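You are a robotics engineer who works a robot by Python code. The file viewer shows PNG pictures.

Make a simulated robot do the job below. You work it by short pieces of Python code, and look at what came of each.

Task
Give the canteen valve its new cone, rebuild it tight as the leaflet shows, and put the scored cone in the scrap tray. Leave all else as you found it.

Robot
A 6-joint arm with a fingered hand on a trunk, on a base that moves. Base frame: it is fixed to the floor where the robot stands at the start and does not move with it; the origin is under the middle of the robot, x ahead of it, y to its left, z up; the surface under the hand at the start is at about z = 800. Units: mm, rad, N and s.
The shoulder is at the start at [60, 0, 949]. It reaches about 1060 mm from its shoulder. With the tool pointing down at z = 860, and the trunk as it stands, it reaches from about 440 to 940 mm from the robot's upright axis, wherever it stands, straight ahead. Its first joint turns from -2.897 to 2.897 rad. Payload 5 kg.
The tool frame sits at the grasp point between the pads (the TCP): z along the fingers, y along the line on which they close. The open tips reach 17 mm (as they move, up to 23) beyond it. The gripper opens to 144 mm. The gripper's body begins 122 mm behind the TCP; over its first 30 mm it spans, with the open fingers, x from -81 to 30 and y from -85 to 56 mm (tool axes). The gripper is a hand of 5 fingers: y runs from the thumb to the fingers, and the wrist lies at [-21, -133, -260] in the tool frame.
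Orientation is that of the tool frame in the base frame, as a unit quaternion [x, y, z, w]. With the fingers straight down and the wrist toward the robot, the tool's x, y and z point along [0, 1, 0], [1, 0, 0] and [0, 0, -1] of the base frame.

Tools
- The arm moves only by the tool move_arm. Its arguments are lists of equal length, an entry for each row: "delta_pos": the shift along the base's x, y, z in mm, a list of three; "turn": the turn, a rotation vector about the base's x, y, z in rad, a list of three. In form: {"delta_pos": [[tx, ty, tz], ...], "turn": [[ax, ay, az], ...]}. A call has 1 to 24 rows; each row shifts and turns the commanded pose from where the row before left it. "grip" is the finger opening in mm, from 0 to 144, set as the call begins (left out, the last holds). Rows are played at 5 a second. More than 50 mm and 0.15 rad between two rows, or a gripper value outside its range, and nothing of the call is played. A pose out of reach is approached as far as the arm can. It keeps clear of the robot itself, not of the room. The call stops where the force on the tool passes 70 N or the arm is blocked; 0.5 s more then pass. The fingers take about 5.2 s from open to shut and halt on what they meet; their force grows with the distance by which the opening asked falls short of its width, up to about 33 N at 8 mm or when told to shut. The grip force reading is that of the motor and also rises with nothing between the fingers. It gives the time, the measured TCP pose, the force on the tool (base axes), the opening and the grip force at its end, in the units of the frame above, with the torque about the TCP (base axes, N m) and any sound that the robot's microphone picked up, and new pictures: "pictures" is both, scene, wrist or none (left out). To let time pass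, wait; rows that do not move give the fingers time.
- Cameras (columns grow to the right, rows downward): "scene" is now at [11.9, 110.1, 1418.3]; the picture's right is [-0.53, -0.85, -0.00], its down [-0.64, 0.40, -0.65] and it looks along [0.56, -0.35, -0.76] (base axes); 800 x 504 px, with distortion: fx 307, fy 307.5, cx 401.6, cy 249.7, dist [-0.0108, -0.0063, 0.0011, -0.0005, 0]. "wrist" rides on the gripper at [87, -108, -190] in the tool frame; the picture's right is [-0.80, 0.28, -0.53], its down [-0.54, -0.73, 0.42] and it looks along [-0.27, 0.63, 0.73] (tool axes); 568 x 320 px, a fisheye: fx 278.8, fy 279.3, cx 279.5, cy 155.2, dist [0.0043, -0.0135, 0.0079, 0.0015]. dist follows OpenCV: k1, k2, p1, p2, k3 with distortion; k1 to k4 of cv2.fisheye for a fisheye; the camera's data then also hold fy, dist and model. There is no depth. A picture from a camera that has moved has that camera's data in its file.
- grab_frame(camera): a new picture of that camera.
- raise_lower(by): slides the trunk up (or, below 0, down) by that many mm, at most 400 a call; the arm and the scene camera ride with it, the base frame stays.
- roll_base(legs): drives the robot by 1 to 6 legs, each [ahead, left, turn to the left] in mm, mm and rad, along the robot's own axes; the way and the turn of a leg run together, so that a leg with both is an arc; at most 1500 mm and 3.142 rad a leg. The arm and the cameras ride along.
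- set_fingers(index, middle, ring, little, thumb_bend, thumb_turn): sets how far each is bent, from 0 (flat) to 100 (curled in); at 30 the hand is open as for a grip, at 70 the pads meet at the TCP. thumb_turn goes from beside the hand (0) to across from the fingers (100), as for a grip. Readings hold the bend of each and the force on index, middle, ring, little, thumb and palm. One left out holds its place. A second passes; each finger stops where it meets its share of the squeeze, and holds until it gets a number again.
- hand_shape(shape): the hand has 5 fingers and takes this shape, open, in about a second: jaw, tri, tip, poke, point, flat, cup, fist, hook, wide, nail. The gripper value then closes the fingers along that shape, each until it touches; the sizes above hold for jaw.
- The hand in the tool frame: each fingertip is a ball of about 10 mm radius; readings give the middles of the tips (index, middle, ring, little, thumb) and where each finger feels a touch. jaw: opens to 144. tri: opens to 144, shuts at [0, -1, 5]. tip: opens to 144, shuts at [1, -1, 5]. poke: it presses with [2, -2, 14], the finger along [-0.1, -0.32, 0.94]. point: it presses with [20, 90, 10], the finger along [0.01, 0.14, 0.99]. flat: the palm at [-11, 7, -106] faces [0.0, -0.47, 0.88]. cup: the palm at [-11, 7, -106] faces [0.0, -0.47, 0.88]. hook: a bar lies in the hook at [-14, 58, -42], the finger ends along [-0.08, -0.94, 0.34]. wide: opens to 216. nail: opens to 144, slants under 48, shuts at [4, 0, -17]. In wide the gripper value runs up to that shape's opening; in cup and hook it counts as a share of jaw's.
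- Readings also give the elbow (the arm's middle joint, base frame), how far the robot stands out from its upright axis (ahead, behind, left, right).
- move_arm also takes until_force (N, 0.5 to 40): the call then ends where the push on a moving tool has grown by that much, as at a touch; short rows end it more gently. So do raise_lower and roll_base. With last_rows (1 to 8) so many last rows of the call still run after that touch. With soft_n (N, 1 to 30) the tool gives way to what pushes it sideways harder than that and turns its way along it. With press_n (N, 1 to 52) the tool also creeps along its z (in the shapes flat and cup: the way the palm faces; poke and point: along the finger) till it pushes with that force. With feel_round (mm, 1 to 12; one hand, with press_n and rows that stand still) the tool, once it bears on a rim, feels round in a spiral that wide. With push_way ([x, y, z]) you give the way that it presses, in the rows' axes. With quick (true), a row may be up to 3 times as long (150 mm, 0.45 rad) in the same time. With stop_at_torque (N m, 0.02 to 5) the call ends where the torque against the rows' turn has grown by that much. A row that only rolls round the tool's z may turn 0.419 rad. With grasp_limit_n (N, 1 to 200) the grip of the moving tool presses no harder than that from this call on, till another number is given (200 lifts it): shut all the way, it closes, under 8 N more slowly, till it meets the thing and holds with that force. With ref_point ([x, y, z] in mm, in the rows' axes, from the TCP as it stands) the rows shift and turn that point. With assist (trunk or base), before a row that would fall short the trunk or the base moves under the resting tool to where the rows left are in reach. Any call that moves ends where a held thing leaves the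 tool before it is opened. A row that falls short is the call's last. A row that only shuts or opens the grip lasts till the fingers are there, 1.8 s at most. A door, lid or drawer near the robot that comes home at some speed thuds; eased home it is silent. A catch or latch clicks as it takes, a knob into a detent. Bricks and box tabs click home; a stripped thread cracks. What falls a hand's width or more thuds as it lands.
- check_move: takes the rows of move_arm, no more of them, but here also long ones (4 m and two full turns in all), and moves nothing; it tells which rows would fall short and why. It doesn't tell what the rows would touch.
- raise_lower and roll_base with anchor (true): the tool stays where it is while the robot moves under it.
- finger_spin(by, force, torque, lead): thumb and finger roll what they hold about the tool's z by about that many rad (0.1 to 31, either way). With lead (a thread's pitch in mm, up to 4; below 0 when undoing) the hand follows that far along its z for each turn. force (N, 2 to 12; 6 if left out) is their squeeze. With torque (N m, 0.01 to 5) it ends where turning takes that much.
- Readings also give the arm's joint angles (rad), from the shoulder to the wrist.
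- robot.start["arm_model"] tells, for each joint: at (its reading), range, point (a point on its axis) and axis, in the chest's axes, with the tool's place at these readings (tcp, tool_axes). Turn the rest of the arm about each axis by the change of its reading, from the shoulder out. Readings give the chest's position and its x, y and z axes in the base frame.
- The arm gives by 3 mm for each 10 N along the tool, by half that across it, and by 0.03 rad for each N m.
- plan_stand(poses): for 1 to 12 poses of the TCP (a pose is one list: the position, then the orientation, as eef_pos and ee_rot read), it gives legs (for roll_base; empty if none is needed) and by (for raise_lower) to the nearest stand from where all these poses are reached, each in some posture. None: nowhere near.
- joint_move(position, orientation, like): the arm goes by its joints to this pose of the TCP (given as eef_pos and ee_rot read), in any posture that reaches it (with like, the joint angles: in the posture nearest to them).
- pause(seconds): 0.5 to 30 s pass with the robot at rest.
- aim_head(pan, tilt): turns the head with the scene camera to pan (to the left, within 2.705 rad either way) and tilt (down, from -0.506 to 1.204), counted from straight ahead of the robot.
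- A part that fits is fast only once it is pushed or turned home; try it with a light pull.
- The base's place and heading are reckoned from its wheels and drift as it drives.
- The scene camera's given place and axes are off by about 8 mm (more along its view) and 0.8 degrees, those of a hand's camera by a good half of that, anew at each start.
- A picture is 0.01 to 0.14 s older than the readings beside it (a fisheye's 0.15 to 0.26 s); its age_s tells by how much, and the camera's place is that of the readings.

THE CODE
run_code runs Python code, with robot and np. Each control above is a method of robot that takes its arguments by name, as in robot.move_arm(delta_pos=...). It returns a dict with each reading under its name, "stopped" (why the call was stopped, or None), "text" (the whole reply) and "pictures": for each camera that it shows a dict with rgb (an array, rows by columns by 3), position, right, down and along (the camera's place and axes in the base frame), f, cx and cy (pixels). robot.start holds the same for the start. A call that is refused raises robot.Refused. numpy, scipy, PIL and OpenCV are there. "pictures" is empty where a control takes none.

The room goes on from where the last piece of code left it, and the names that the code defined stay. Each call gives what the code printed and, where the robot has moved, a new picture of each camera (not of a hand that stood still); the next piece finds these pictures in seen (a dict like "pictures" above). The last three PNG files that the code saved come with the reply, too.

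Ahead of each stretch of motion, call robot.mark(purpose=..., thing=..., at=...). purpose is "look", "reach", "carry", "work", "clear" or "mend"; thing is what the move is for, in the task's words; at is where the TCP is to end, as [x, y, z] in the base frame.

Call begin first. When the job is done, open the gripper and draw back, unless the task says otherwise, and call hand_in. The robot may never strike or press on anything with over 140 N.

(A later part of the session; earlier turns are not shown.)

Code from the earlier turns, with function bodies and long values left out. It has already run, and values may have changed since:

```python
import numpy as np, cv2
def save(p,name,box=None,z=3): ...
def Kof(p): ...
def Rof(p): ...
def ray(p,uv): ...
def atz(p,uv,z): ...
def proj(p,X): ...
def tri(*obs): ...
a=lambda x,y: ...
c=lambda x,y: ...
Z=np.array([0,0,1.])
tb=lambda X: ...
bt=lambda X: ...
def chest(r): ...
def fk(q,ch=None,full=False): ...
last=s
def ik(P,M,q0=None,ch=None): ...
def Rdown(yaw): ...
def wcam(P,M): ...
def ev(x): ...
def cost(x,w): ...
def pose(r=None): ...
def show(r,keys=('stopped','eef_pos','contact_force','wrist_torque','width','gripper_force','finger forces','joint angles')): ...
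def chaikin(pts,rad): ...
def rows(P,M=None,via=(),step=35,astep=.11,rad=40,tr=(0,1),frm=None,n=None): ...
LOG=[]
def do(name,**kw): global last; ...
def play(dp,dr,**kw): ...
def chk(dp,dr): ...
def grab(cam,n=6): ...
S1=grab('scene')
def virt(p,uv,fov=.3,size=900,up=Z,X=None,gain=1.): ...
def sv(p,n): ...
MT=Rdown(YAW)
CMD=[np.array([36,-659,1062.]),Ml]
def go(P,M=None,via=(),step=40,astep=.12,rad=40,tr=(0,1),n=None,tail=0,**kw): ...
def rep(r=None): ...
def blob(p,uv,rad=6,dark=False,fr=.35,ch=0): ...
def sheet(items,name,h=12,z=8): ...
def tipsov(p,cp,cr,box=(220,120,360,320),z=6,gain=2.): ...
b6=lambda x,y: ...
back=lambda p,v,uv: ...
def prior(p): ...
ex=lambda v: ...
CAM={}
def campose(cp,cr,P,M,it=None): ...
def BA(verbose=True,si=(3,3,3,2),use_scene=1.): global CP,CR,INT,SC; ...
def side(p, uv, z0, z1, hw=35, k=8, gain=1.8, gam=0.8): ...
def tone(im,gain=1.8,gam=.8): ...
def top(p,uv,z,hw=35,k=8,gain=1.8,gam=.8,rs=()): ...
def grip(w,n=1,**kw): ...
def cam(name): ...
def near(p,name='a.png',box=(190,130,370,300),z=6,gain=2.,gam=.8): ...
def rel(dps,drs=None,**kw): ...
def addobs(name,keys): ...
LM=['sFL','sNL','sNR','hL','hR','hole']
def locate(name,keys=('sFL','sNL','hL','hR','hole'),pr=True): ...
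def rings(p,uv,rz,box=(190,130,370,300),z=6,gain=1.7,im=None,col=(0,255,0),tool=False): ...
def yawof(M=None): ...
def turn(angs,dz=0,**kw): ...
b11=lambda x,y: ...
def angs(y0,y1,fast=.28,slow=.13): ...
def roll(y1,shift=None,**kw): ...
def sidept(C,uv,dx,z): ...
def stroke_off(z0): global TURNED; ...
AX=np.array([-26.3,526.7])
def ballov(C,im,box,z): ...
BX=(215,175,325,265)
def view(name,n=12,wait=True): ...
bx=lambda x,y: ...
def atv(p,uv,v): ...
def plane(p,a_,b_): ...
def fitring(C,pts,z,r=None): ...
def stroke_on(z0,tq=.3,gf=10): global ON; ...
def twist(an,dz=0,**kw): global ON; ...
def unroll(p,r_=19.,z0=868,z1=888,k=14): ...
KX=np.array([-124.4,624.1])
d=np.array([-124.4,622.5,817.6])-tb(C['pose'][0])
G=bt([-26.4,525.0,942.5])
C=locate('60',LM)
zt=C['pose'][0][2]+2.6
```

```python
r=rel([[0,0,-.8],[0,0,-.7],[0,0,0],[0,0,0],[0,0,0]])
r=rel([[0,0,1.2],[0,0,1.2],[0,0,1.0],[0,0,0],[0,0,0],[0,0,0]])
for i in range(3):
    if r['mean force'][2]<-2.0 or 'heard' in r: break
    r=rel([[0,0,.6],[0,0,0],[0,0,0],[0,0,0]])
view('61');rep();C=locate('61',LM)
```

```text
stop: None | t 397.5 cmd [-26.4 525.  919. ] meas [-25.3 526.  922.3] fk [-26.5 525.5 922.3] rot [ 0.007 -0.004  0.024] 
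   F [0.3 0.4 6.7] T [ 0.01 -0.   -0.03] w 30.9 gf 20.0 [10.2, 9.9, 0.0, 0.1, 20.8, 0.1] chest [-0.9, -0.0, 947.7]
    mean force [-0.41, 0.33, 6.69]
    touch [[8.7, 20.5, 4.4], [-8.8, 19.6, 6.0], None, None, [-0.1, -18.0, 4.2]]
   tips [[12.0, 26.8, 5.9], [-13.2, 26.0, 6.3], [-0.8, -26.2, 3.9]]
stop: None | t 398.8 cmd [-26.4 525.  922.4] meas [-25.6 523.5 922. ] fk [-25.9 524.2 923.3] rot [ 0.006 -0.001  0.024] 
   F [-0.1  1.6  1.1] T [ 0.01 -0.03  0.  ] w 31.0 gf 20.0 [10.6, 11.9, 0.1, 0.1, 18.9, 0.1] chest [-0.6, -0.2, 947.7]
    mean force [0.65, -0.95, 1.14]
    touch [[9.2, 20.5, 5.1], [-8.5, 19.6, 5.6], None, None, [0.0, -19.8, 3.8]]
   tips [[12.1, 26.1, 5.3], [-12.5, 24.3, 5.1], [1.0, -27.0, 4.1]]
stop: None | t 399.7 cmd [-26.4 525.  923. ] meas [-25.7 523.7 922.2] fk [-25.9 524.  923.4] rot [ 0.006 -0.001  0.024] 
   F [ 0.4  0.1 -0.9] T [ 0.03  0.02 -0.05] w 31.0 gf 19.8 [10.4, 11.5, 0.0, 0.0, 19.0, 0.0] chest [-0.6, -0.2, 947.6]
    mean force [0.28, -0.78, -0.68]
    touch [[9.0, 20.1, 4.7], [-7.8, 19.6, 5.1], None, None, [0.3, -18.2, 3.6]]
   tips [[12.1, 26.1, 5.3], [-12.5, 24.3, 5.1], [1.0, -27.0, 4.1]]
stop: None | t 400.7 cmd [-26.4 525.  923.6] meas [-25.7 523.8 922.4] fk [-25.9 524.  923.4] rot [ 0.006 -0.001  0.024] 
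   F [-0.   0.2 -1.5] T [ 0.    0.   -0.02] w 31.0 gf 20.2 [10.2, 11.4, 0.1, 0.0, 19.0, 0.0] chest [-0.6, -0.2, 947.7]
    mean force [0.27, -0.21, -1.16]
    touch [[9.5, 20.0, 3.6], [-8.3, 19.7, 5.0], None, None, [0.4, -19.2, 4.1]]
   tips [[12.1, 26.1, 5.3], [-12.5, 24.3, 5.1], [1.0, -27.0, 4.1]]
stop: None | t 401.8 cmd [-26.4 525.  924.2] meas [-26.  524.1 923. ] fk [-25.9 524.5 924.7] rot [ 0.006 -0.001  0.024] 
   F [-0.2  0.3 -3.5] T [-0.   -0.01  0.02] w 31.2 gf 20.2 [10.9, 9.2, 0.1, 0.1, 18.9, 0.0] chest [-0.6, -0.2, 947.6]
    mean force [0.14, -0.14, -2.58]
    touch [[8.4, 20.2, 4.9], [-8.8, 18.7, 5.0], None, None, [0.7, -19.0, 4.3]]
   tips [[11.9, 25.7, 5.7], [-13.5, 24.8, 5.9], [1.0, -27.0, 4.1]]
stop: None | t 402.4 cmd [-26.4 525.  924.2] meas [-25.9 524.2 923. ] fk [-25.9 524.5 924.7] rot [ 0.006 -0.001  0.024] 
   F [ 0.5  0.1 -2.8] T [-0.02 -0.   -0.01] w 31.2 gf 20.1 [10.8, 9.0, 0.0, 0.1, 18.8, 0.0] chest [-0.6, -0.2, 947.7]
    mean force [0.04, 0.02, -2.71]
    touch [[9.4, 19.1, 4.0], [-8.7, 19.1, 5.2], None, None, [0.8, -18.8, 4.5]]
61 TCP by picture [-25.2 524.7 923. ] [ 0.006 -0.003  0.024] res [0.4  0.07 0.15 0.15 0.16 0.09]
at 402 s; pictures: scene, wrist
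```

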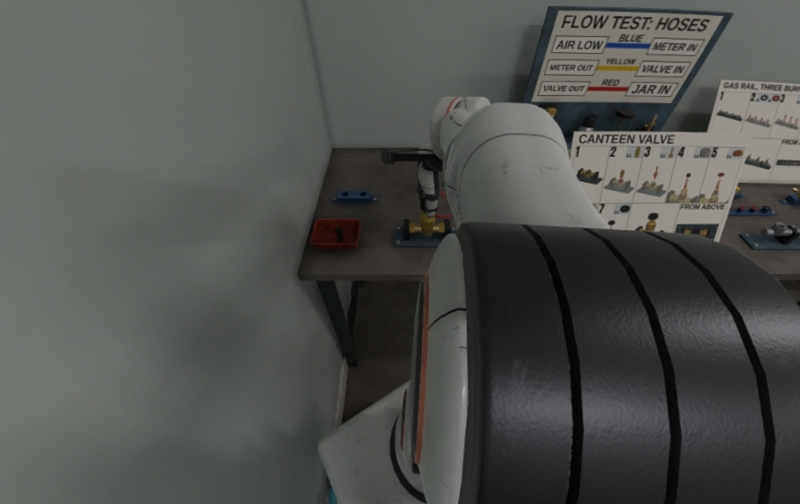

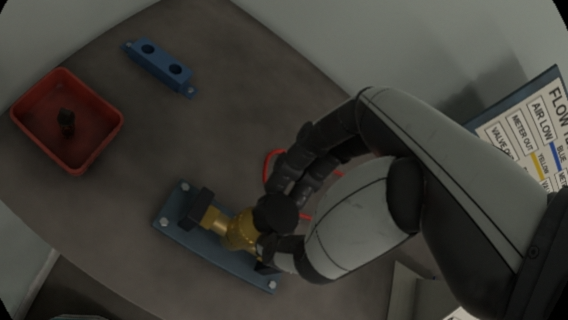

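```python
E=bt([60,505,1030])
robot.mark(purpose='clear',thing='canteen valve',at=E.tolist())
r=rel([[0,0,-1.2]]+[[0,0,0]]*4,grip=70)
r=go(E,MT,via=[bt([-26.4,525,985])],step=22,rad=35,grip=120)
view('62');rep();C=locate('62',LM+['sFR'])
S8=grab('scene');SC8=dict(SC);SC8['rgb']=S8['rgb']
sv(np.hstack([side(p,AX,790,965,k=6) for p in(SC,SC8,CAM['2b'],C)]),'a.png')
save(C,'b.png')
sv(np.vstack([near(p,None,(295,160,545,260),6,1.7) for p in(S1,S8)]),'c.png')
print([(n_,r_['clock'],r_['heard']) for n_,kw,r_ in LOG if 'heard' in r_])
```

```text
stop: None | t 403.8 cmd [-26.4 525.  923. ] meas [-25.6 524.  922.2] fk [-25.7 524.7 924.5] rot [ 0.005 -0.003  0.024] 
   F [ 0.2 -0.2 -0.6] T [-0.02 -0.02 -0.01] w 68.4 gf 0.0 [0.1, 0.1, 0.0, 0.1, 0.0, 0.0] chest [-0.7, -0.2, 947.7]
    mean force [-0.34, 0.04, 0.04]
   tips [[11.9, 45.2, 5.8], [-12.2, 45.0, 5.7], [0.3, -45.7, 3.8]]
stop: None | t 406.4 cmd [  60.  505. 1030.] meas [  61.9  505.5 1029.5] fk [  60.4  505.  1029.4] rot [-0.    -0.004 -0.001] 
   F [-0.1 -0.3 -0.7] T [ 0.   -0.02  0.  ] w 121.2 gf 0.1 [0.0, 0.1, 0.0, 0.1, 0.0, 0.1] chest [-0.8, -0.2, 947.7]
stop: None | t 406.9 cmd [  60.  505. 1030.] meas [  61.9  505.5 1029.5] fk [  61.   505.3 1030.3] rot [-0.    -0.004 -0.001] 
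   F [ 0.   0.1 -0.2] T [-0.04  0.    0.  ] w 121.2 gf 0.1 [0.1, 0.0, 0.0, 0.1, 0.0, 0.1] chest [-0.8, -0.2, 947.7]
    mean force [-0.02, -0.05, 0.04]
62 TCP by picture [  61.8  505.4 1029.1] [ 0.    -0.007 -0.001] res [0.12 0.14 0.03 0.22 0.13 0.09 0.07]
[('move_arm', 15.4, 'pop'), ('move_arm', 395.9, 'snap')]
at 407 s; pictures: scene, wrist, a.png, b.png, c.png
```

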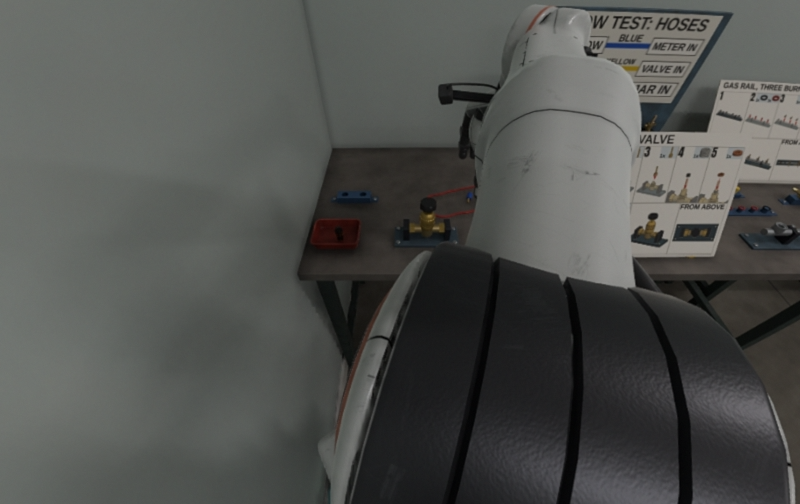

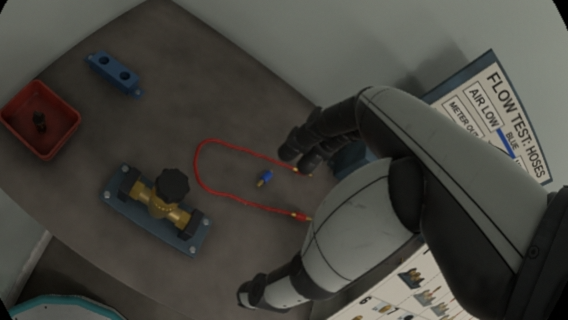

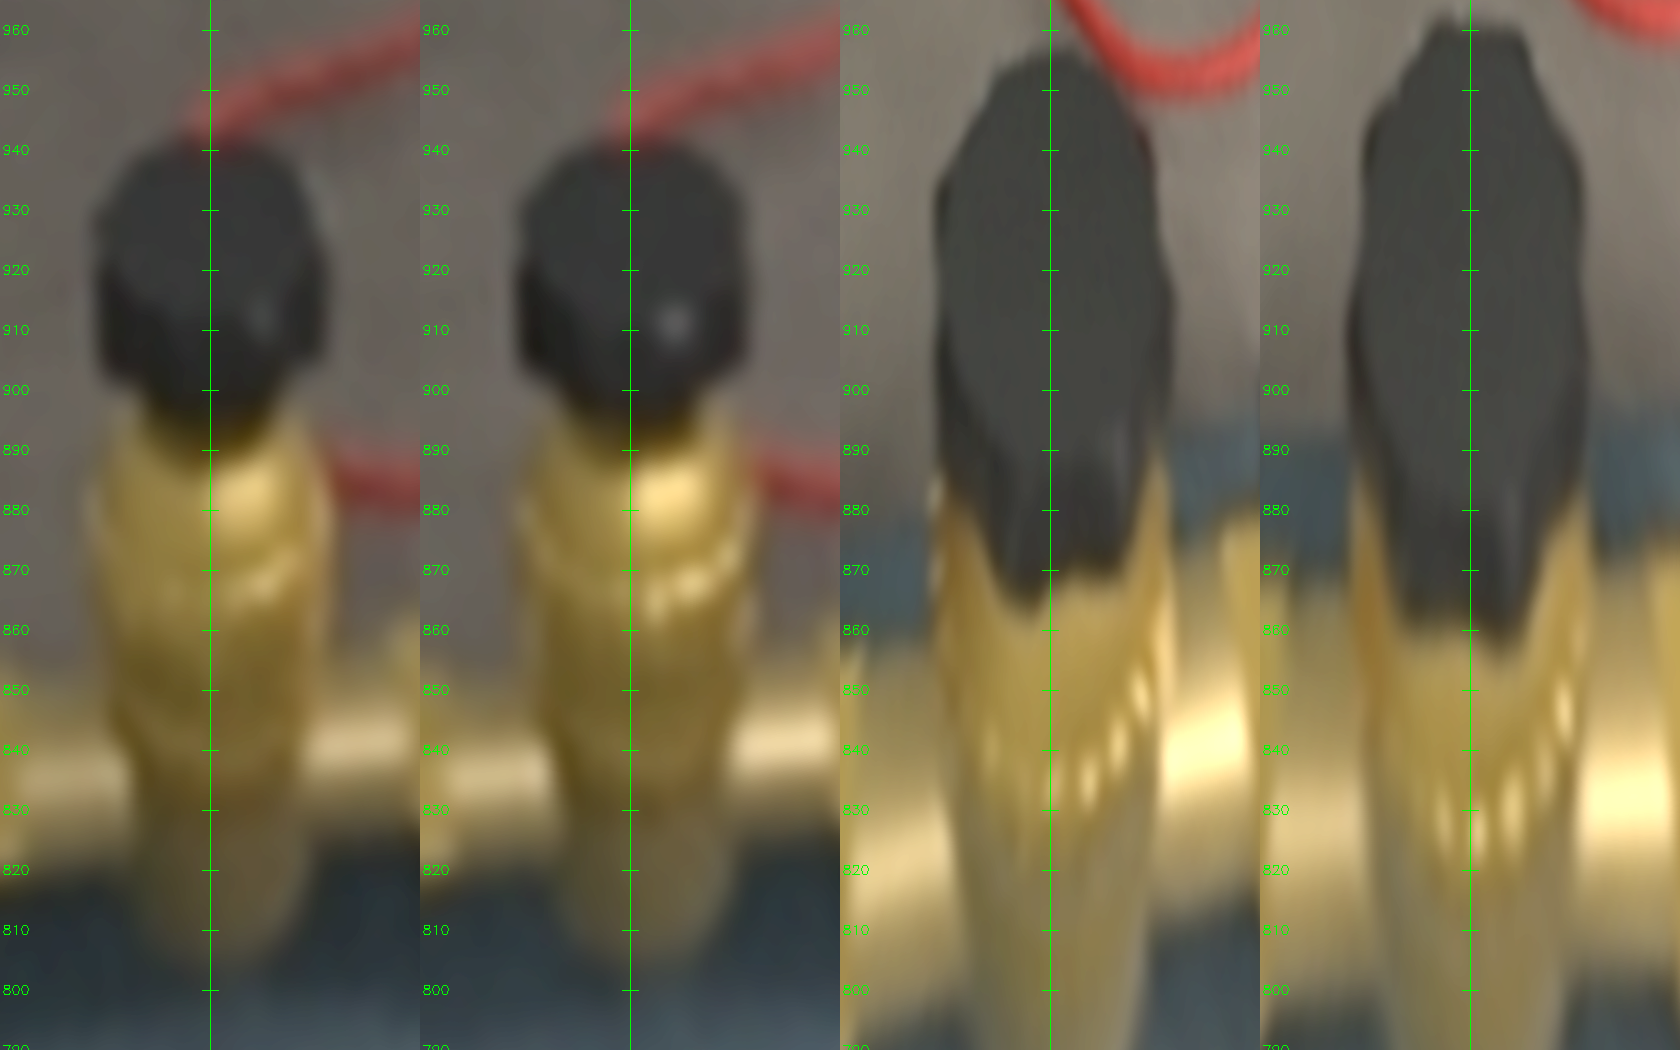

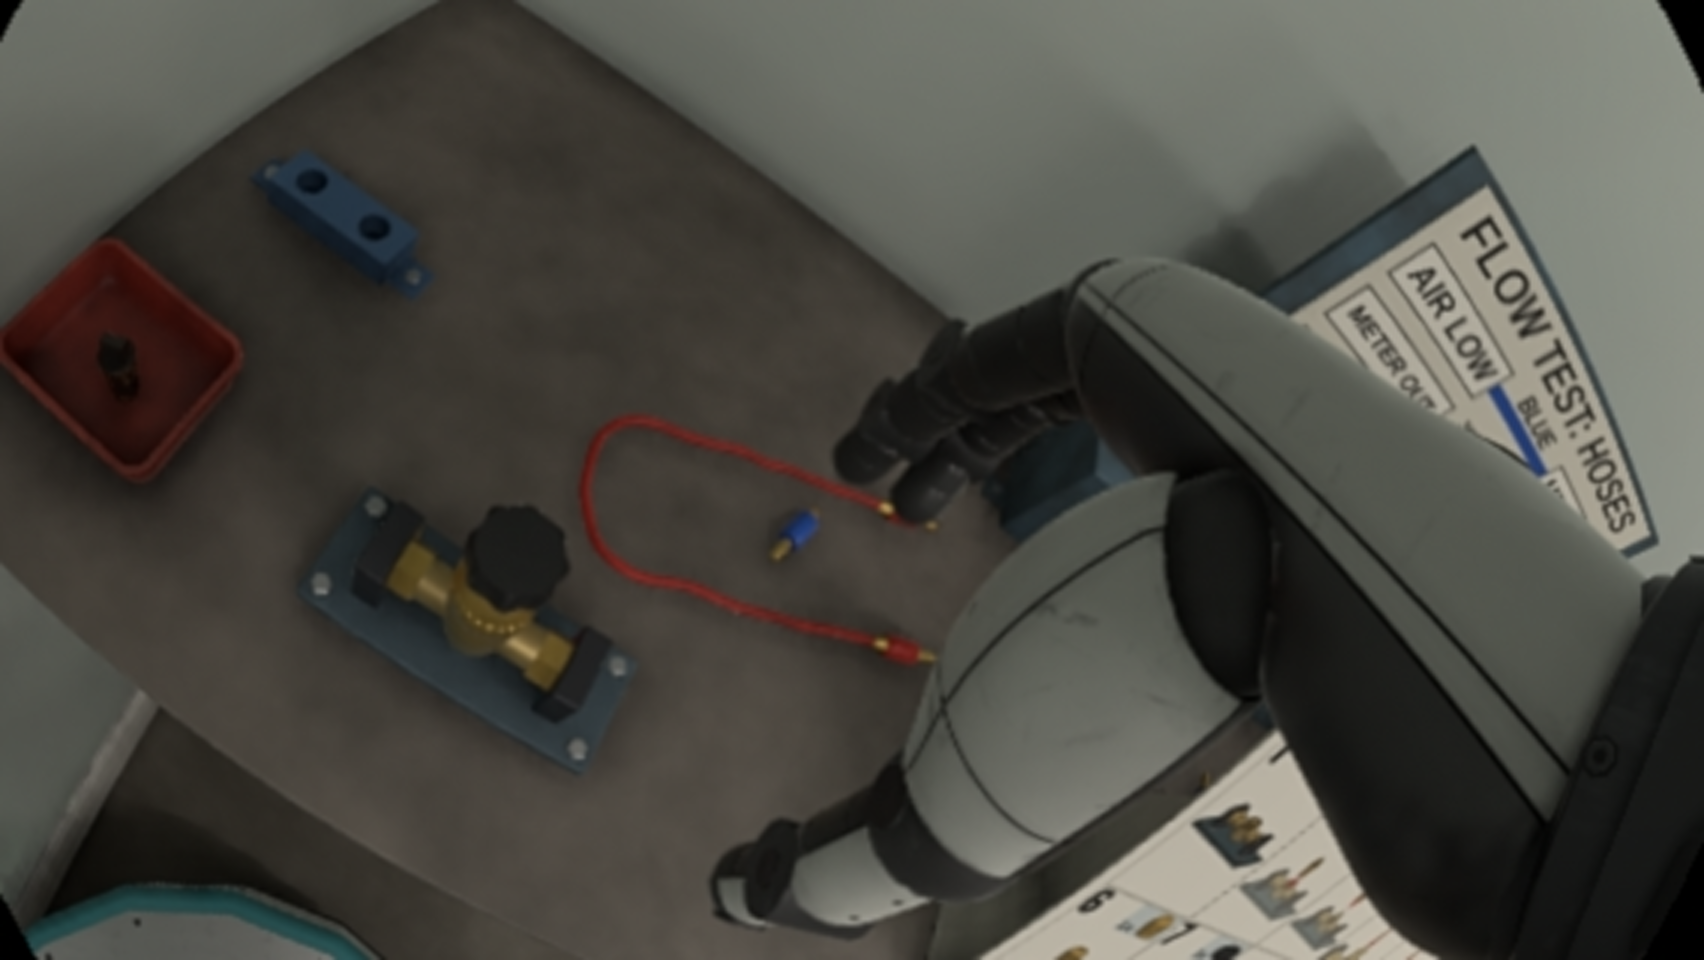

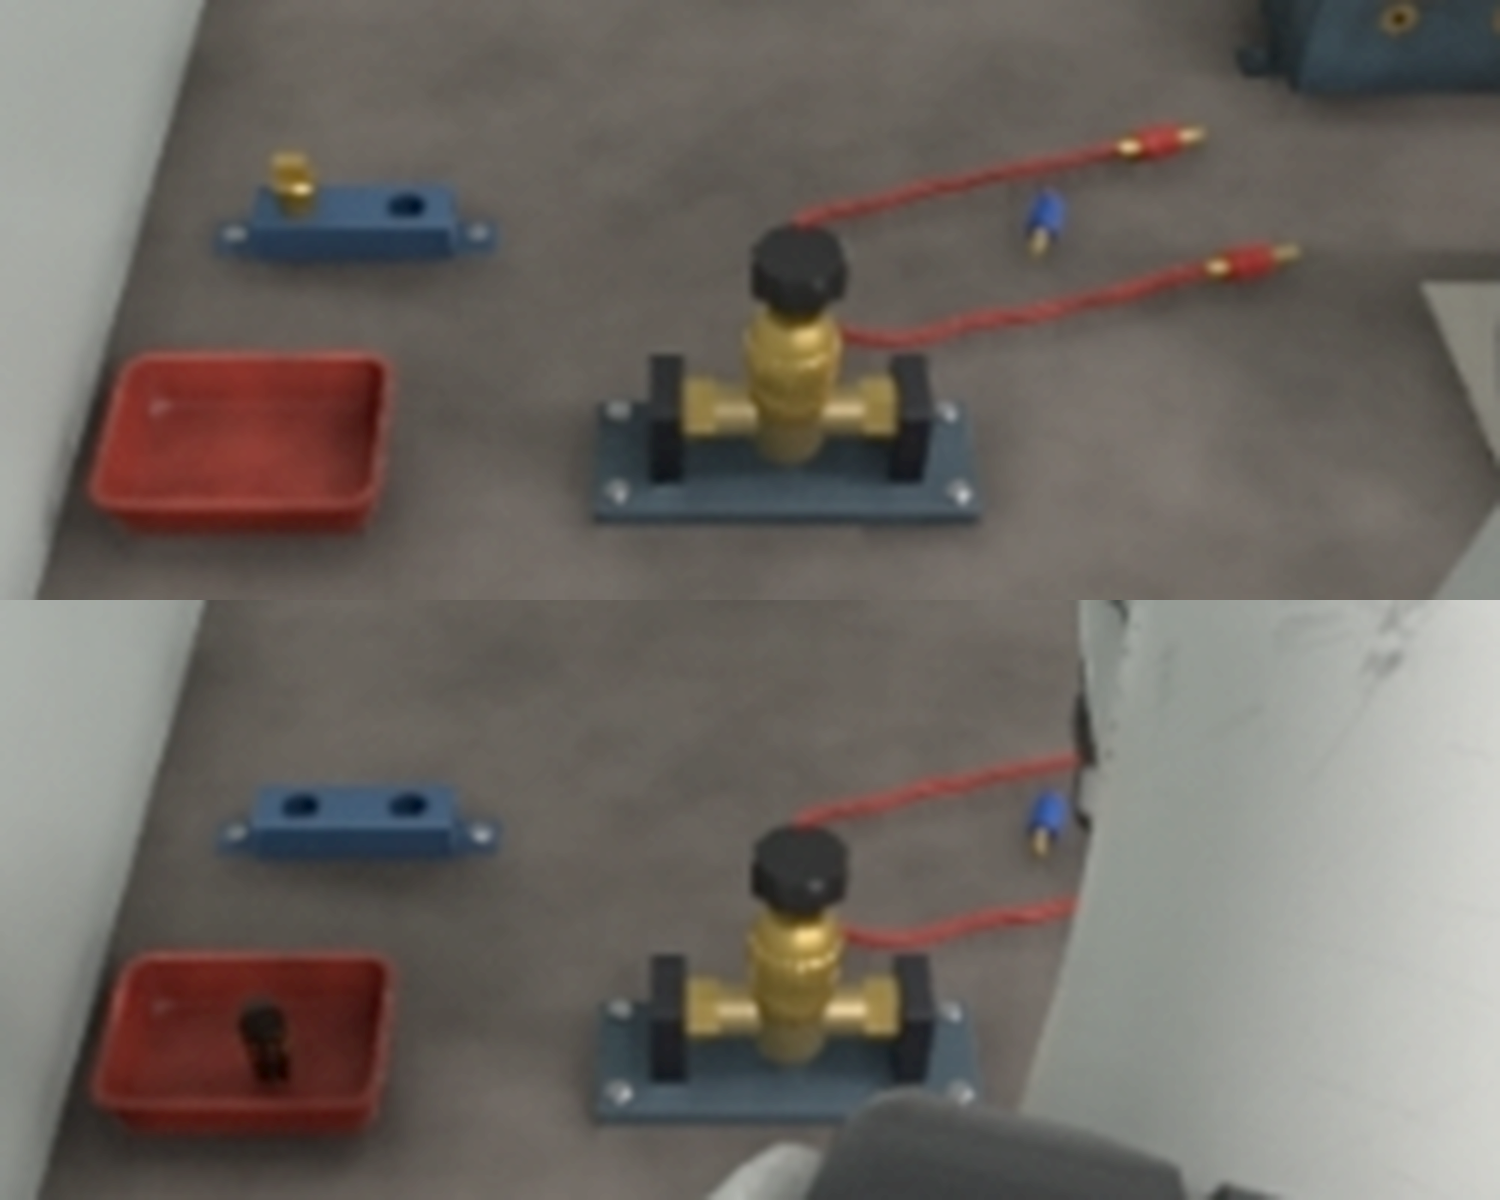

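Request:
hand_in()

```text
Handed in.
```

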